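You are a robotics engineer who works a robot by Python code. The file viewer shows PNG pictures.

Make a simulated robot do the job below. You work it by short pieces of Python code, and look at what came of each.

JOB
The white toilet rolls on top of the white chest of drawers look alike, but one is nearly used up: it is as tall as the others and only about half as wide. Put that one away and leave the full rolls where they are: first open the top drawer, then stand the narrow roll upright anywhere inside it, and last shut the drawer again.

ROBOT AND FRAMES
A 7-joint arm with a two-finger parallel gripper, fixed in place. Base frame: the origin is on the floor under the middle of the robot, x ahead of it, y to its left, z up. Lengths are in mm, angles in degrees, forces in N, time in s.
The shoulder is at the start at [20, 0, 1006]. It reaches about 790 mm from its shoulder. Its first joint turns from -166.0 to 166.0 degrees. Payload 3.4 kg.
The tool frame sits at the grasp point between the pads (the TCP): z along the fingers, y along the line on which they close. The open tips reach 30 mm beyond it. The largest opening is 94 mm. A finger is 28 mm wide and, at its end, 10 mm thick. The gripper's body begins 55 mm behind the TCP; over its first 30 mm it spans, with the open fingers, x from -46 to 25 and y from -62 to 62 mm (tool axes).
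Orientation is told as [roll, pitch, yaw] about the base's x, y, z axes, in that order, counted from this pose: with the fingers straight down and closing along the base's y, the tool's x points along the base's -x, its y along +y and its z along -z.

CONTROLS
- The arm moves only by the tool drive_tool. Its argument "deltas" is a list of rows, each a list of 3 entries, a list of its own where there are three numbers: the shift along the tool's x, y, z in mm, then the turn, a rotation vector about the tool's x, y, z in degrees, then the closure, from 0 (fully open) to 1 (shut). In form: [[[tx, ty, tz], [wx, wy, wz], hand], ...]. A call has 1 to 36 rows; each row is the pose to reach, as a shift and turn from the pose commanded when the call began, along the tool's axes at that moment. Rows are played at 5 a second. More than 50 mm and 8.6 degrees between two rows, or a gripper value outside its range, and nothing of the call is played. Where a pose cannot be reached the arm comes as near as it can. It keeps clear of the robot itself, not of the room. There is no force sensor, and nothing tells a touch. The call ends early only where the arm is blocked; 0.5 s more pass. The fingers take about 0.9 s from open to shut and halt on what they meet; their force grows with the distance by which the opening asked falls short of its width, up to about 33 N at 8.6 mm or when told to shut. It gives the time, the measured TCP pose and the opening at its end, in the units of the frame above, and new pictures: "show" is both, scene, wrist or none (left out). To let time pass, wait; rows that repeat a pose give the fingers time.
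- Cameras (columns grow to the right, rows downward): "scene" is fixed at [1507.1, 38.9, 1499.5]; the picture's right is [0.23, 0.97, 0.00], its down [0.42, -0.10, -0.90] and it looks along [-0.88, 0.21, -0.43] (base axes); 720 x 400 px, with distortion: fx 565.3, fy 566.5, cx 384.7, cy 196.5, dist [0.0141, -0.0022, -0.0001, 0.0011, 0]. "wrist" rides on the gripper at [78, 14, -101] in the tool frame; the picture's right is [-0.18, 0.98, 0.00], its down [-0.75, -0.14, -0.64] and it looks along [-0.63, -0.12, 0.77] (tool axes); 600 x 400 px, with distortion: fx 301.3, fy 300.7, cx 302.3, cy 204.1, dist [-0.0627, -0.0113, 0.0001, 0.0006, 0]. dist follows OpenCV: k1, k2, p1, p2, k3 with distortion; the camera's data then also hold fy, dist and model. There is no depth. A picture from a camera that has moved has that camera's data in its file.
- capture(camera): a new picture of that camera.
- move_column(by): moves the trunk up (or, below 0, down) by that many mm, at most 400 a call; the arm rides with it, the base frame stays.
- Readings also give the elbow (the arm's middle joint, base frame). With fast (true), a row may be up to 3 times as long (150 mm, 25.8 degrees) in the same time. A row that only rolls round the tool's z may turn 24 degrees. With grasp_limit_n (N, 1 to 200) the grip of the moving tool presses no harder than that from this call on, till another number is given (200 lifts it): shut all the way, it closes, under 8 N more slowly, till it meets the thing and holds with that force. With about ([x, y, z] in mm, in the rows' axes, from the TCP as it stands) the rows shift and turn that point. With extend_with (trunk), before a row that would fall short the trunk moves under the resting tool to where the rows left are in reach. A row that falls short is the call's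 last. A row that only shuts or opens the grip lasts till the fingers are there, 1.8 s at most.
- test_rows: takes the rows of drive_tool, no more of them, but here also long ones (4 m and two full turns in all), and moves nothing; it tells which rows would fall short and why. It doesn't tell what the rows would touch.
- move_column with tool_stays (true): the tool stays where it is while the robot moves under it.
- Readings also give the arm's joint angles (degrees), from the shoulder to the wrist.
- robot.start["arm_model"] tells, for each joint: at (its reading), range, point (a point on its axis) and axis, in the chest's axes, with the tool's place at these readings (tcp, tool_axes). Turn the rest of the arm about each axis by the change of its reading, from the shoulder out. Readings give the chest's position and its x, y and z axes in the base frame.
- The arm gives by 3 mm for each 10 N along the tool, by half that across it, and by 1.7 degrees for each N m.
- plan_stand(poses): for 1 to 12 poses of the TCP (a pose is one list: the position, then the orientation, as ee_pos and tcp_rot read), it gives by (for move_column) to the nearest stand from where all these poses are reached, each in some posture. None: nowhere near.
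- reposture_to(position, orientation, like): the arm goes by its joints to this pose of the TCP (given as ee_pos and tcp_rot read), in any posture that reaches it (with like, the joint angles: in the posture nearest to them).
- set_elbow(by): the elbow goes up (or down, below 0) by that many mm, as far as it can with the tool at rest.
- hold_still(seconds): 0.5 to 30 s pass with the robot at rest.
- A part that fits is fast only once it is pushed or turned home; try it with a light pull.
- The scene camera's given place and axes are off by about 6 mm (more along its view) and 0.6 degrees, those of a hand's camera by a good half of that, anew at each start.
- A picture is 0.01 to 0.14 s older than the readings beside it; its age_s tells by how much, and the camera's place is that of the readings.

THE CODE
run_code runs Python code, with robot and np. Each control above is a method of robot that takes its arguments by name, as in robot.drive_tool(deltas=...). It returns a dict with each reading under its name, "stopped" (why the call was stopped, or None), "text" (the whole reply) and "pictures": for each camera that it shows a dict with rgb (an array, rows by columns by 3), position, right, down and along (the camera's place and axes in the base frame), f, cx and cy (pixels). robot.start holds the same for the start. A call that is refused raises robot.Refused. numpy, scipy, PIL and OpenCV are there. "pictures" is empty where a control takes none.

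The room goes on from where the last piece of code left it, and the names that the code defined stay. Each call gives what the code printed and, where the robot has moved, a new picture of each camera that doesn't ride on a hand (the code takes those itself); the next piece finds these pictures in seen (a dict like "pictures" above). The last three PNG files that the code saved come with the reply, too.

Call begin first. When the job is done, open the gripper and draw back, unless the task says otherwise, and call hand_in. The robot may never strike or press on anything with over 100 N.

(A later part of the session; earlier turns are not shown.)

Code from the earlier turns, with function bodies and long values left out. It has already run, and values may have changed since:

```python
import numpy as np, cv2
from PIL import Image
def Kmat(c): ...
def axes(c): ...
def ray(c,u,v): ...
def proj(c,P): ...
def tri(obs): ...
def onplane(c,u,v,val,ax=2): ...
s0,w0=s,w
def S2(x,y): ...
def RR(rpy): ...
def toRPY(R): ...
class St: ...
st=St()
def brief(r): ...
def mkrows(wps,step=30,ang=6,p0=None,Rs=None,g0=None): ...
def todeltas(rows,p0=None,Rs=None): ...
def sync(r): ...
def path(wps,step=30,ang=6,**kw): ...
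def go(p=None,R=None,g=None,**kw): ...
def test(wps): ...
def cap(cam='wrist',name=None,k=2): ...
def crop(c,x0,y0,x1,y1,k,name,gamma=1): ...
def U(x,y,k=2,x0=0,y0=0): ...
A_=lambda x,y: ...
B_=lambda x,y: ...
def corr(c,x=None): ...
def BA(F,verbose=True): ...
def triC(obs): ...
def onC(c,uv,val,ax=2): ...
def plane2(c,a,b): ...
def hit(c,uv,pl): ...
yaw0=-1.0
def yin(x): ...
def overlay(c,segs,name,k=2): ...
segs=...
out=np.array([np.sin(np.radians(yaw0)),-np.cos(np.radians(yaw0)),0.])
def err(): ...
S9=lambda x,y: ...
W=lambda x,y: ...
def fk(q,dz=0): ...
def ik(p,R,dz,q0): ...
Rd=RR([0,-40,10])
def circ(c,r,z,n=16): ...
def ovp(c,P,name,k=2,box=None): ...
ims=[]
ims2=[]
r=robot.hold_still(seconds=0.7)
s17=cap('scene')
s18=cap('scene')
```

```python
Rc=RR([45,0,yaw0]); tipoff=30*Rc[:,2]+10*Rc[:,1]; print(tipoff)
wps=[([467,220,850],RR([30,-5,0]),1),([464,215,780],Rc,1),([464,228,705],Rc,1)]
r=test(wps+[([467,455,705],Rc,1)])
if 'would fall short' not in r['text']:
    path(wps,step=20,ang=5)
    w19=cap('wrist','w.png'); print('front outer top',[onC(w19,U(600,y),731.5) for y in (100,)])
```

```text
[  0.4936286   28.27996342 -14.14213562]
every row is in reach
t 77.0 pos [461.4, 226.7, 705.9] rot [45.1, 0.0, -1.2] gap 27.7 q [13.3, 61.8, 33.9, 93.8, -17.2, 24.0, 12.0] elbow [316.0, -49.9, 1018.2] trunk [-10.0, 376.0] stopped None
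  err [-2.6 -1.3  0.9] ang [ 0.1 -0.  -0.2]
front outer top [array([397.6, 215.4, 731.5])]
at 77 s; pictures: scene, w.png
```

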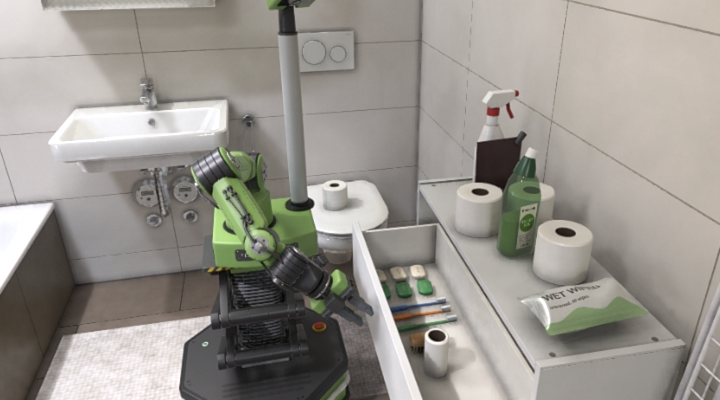

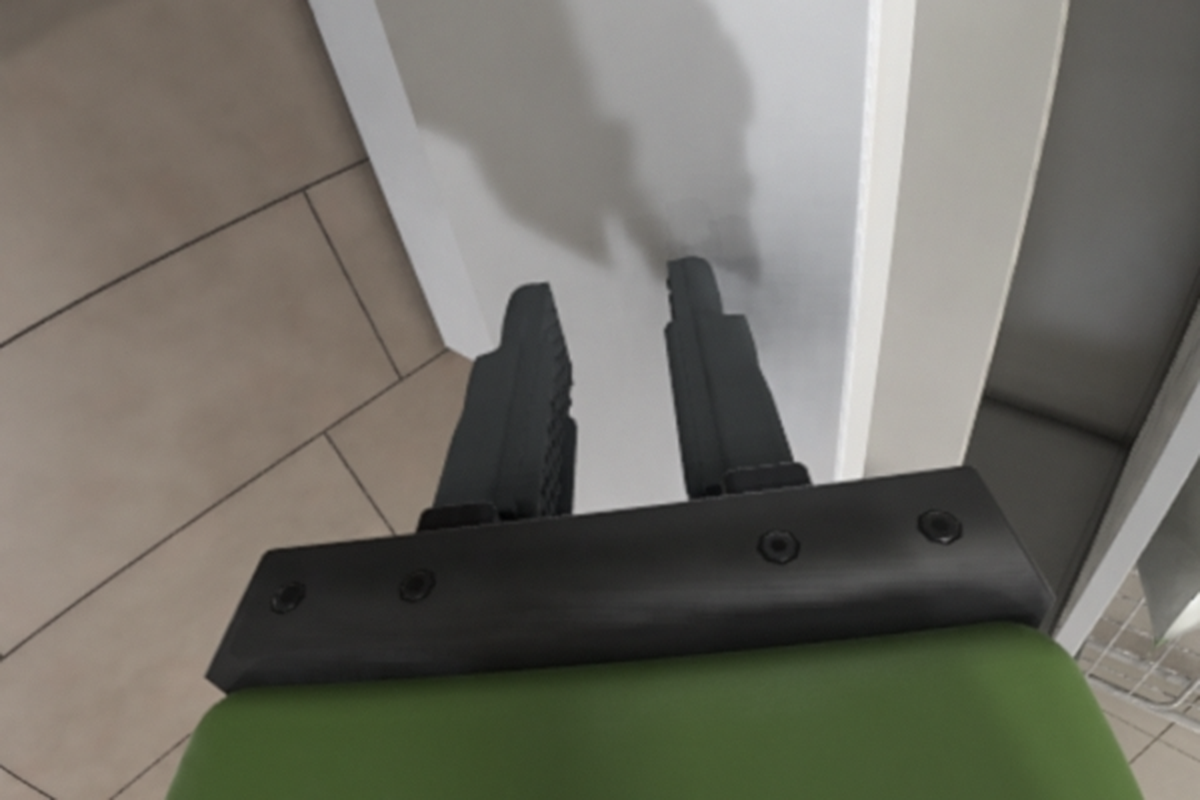

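```python
path([(None,None,1)]*3,grasp_limit_n=20)
go(st.p-out*110,step=6)
s20=cap('scene'); crop(s20,330,180,570,400,4,'s.png')
if abs(err()[1])<4:
    go(st.p-out*98,step=6)
    w21=cap('wrist'); overlay(w21,segs,'o.png')
```

```text
t 79.1 pos [461.9, 226.6, 705.8] rot [44.8, 0.0, -1.2] gap 0.0 q [13.0, 61.6, 33.8, 93.6, -16.9, 24.3, 12.2] elbow [313.7, -49.0, 1020.4] trunk [-10.0, 376.0] stopped None
  err [-2.1 -1.4  0.8] ang [-0.2  0.  -0.2]
t 83.3 pos [465.6, 335.8, 706.8] rot [44.7, -0.1, -1.3] gap 0.0 q [-1.5, 65.6, 36.7, 82.5, -10.4, 22.5, 20.8] elbow [324.4, 28.4, 1000.3] trunk [-10.0, 376.0] stopped None
  err [-0.3 -2.2  1.8] ang [-0.3 -0.1 -0.3]
t 87.2 pos [468.3, 433.6, 706.2] rot [44.9, -0.2, -1.1] gap 0.0 q [-15.6, 72.4, 38.1, 63.0, -5.1, 27.8, 26.1] elbow [316.5, 103.2, 966.4] trunk [-10.0, 376.0] stopped None
  err [ 0.7 -2.4  1.2] ang [-0.1 -0.2 -0.1]
at 87 s; pictures: scene, s.png, o.png
```

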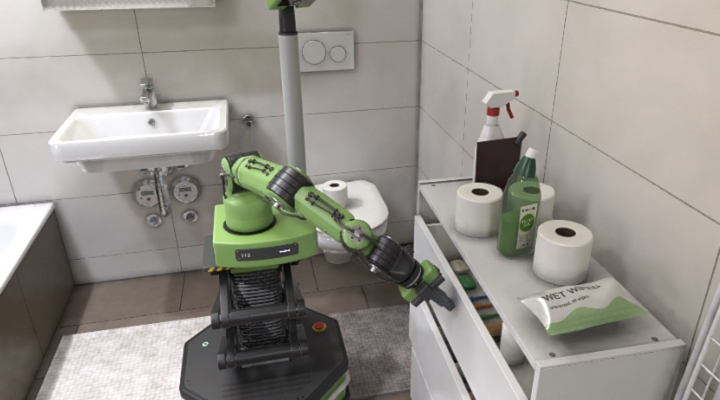

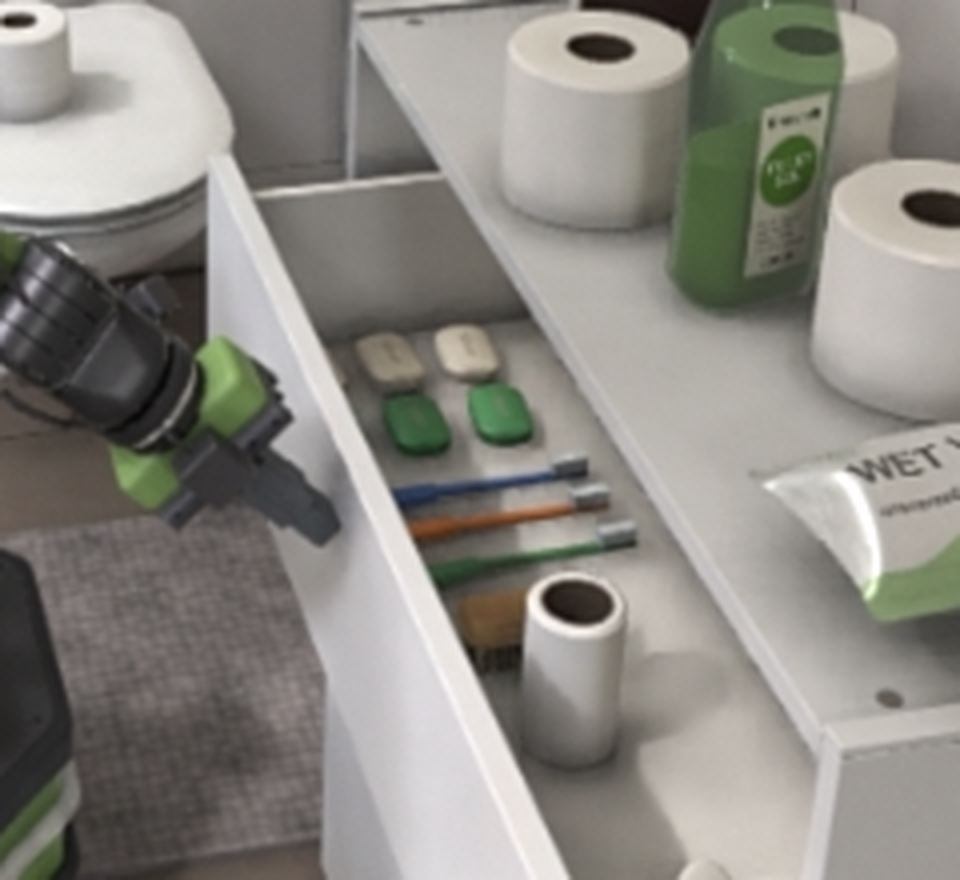

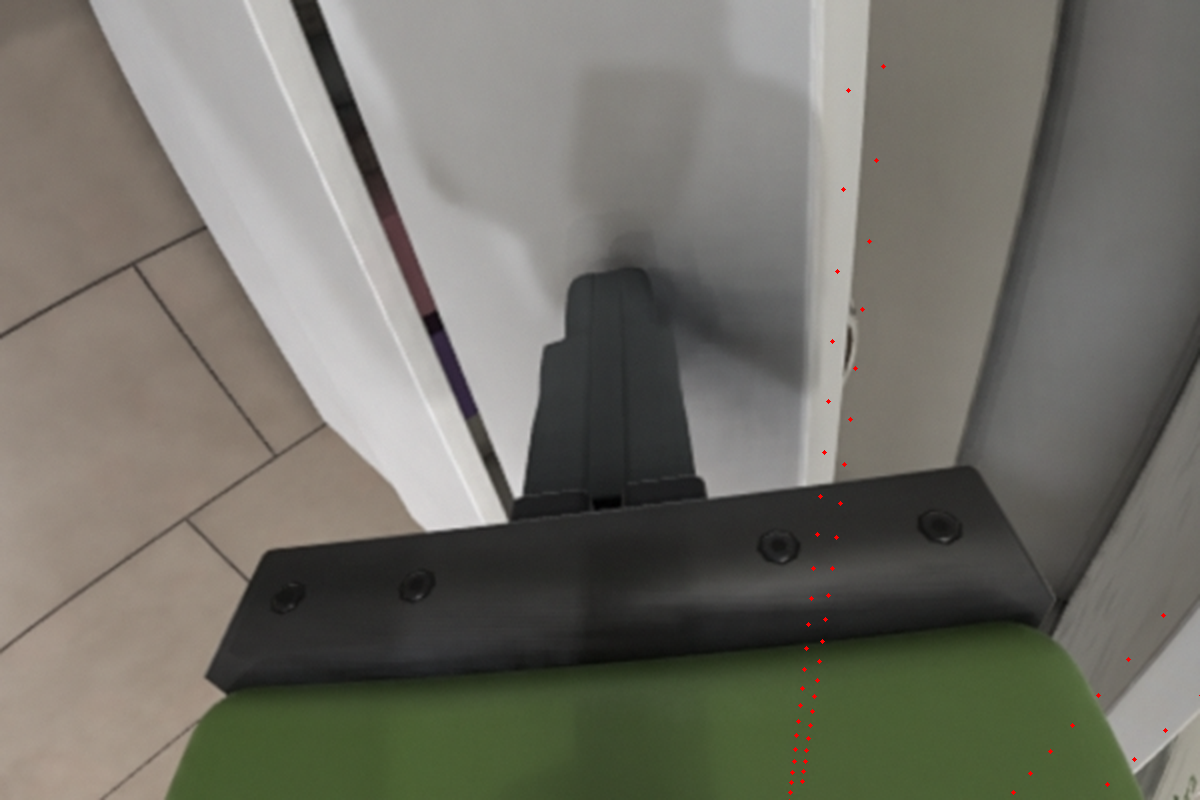

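```python
go(st.p-out*9,step=3)
for i in range(8):
    y0=st.last['ee_pos'][1]
    path([(st.p-out*3,None,None),(None,None,None)],step=3)
    if err()[1]<-4.8: print('stop reached'); break
w22=cap('wrist'); overlay(w22,segs,'o.png')
```

```text
t 88.3 pos [468.7, 443.6, 706.5] rot [44.9, -0.3, -1.3] gap 0.0 q [-17.1, 73.1, 38.2, 60.7, -4.4, 28.6, 26.6] elbow [313.5, 114.3, 960.8] trunk [-10.0, 376.0] stopped None
  err [ 0.9 -1.4  1.5] ang [-0.1 -0.3 -0.3]
t 88.8 pos [469.1, 445.4, 707.3] rot [44.8, -0.3, -1.2] gap 0.0 q [-17.5, 73.3, 38.2, 60.1, -4.2, 28.8, 26.7] elbow [316.6, 115.8, 959.0] trunk [-10.0, 376.0] stopped None
  err [ 1.3 -2.6  2.3] ang [-0.2 -0.3 -0.2]
t 89.3 pos [468.3, 447.3, 705.5] rot [44.8, -0.3, -1.2] gap 0.0 q [-17.9, 73.6, 38.2, 59.3, -4.0, 29.3, 26.9] elbow [312.2, 116.3, 958.9] trunk [-10.0, 376.0] stopped None
  err [ 0.4 -3.7  0.5] ang [-0.2 -0.3 -0.2]
t 89.8 pos [468.3, 447.4, 705.7] rot [44.6, -0.1, -1.4] gap 0.0 q [-18.2, 73.7, 38.1, 58.7, -3.8, 29.7, 27.0] elbow [314.6, 116.6, 959.2] trunk [-10.0, 376.0] stopped None
  err [ 0.4 -6.6  0.7] ang [-0.4 -0.1 -0.4]
stop reached
at 90 s; pictures: scene, o.png
```

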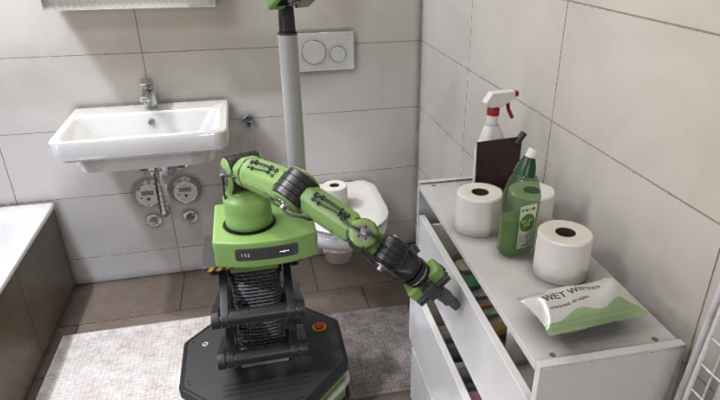

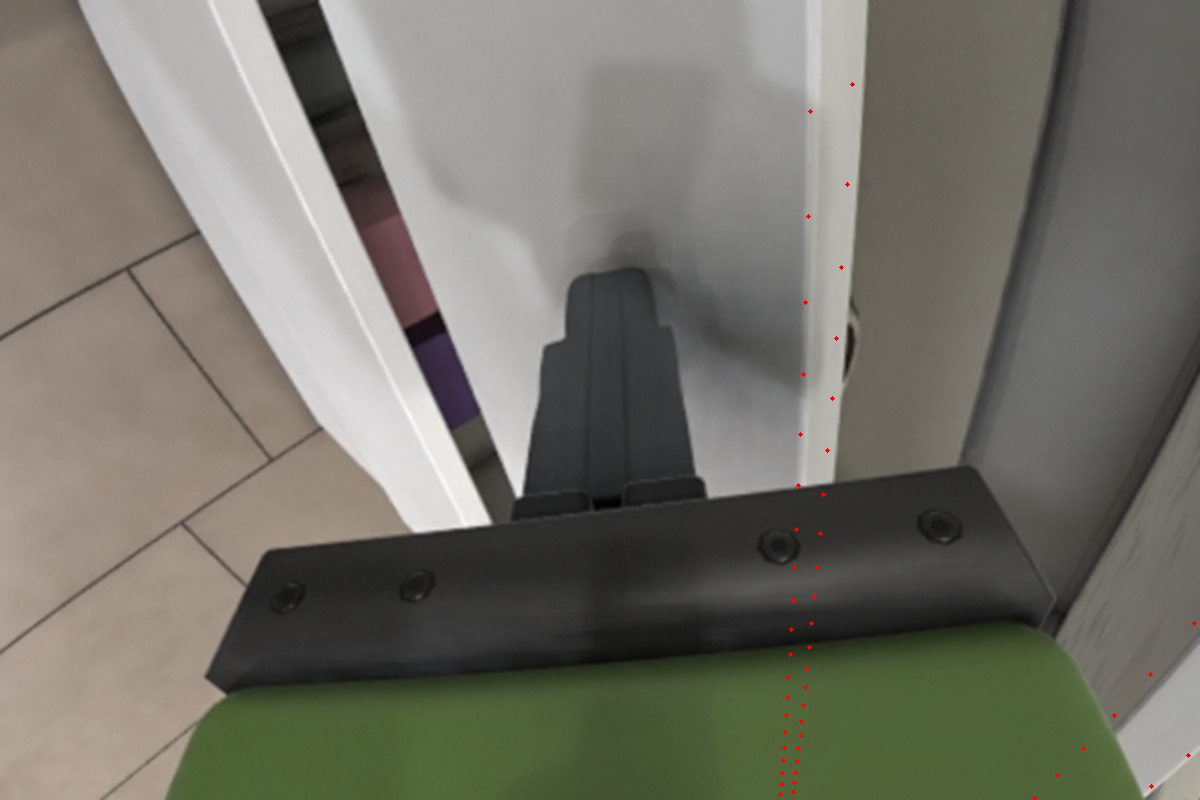

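```python
go(st.p+out*40,step=10)
path([([460,330,800],Rc,1),([420,310,950],RR([25,-10,45]),0),([400,280,1040],RR([0,-20,90]),0)],step=25,ang=5)
w23=cap('wrist'); overlay(w23,segs,'o.png'); s23=cap('scene')
a=s0['rgb'][70:400,390:700]; b=s23['rgb'][70:400,390:700]
d=np.clip(np.abs(a.astype(int)-b.astype(int))*4,0,255).astype(np.uint8)
Image.fromarray(np.hstack([a,b,d])).resize((930*2,660),Image.LANCZOS).save('cmp.png')
```

```text
t 91.2 pos [466.3, 413.5, 706.7] rot [44.9, -0.1, -0.9] gap 0.0 q [-12.3, 70.5, 37.9, 68.5, -6.5, 26.0, 25.1] elbow [319.3, 86.3, 974.7] trunk [-10.0, 376.0] stopped None
  err [-0.9 -0.5  1.7] ang [-0.1 -0.1  0.1]
t 96.8 pos [399.9, 279.4, 1042.8] rot [-0.2, -19.9, 90.0] gap 93.6 q [-11.6, 35.0, 30.6, 45.2, -32.8, 91.8, -21.6] elbow [219.1, 58.8, 1134.8] trunk [-10.0, 376.0] stopped None
  err [-0.1 -0.6  2.8] ang [-0.1 -0.2 -0.1]
at 97 s; pictures: scene, o.png, cmp.png
```

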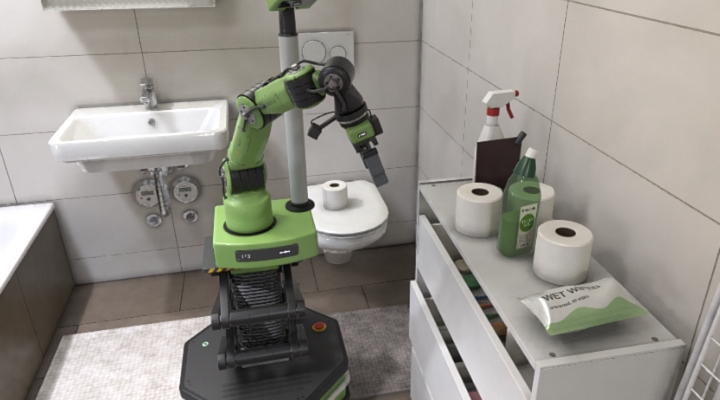

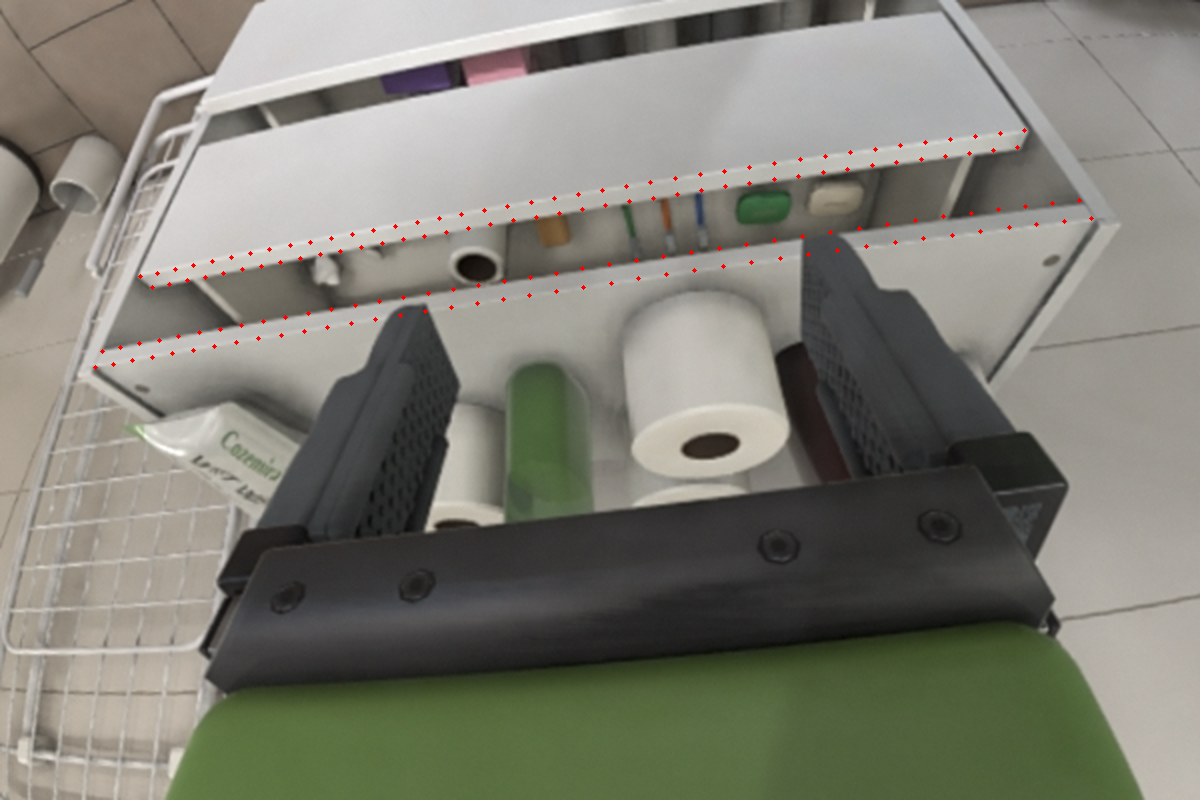

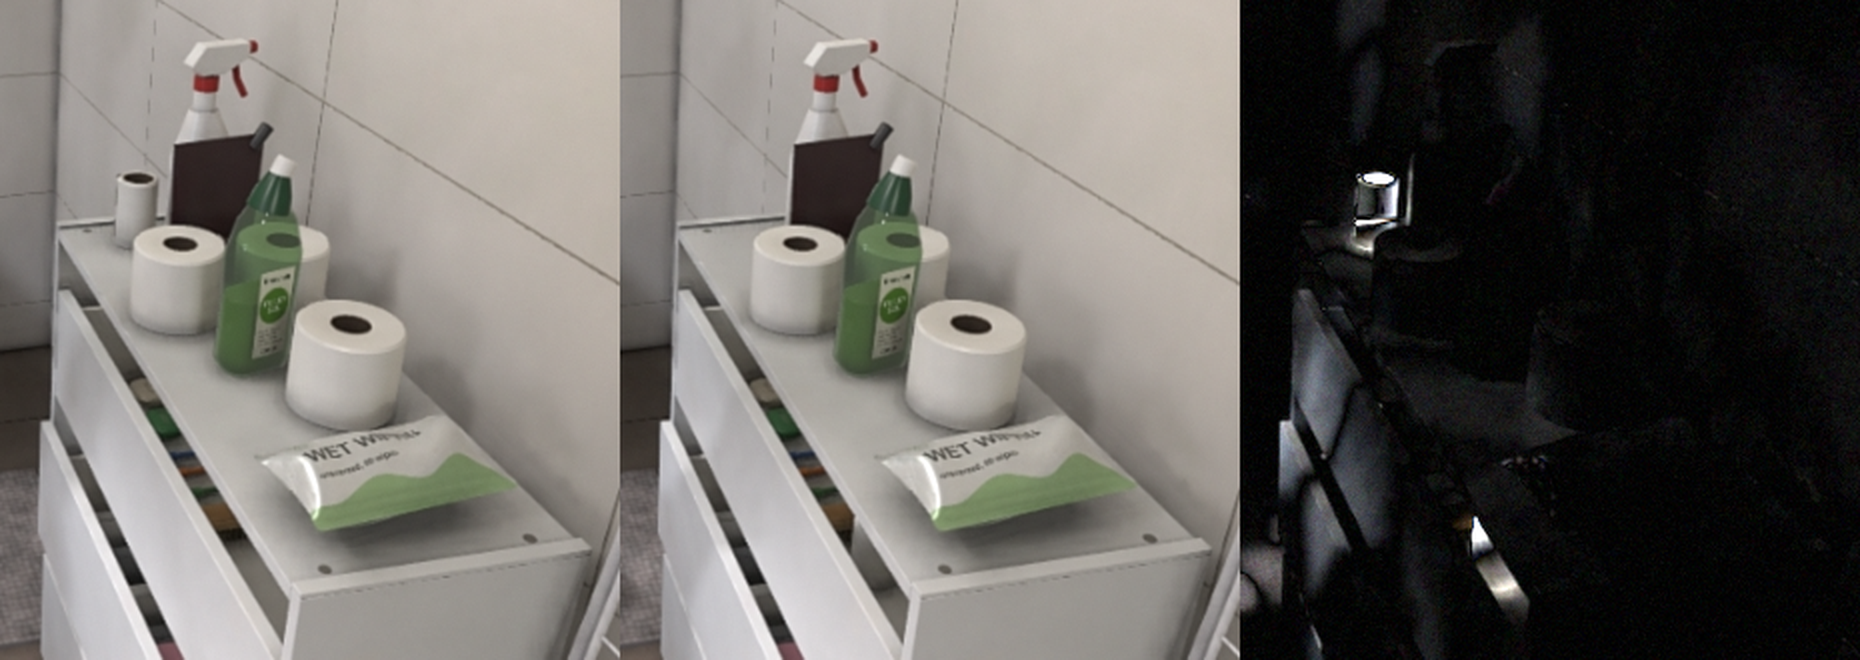

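Request:
hand_in()

```text
Handed in.
```

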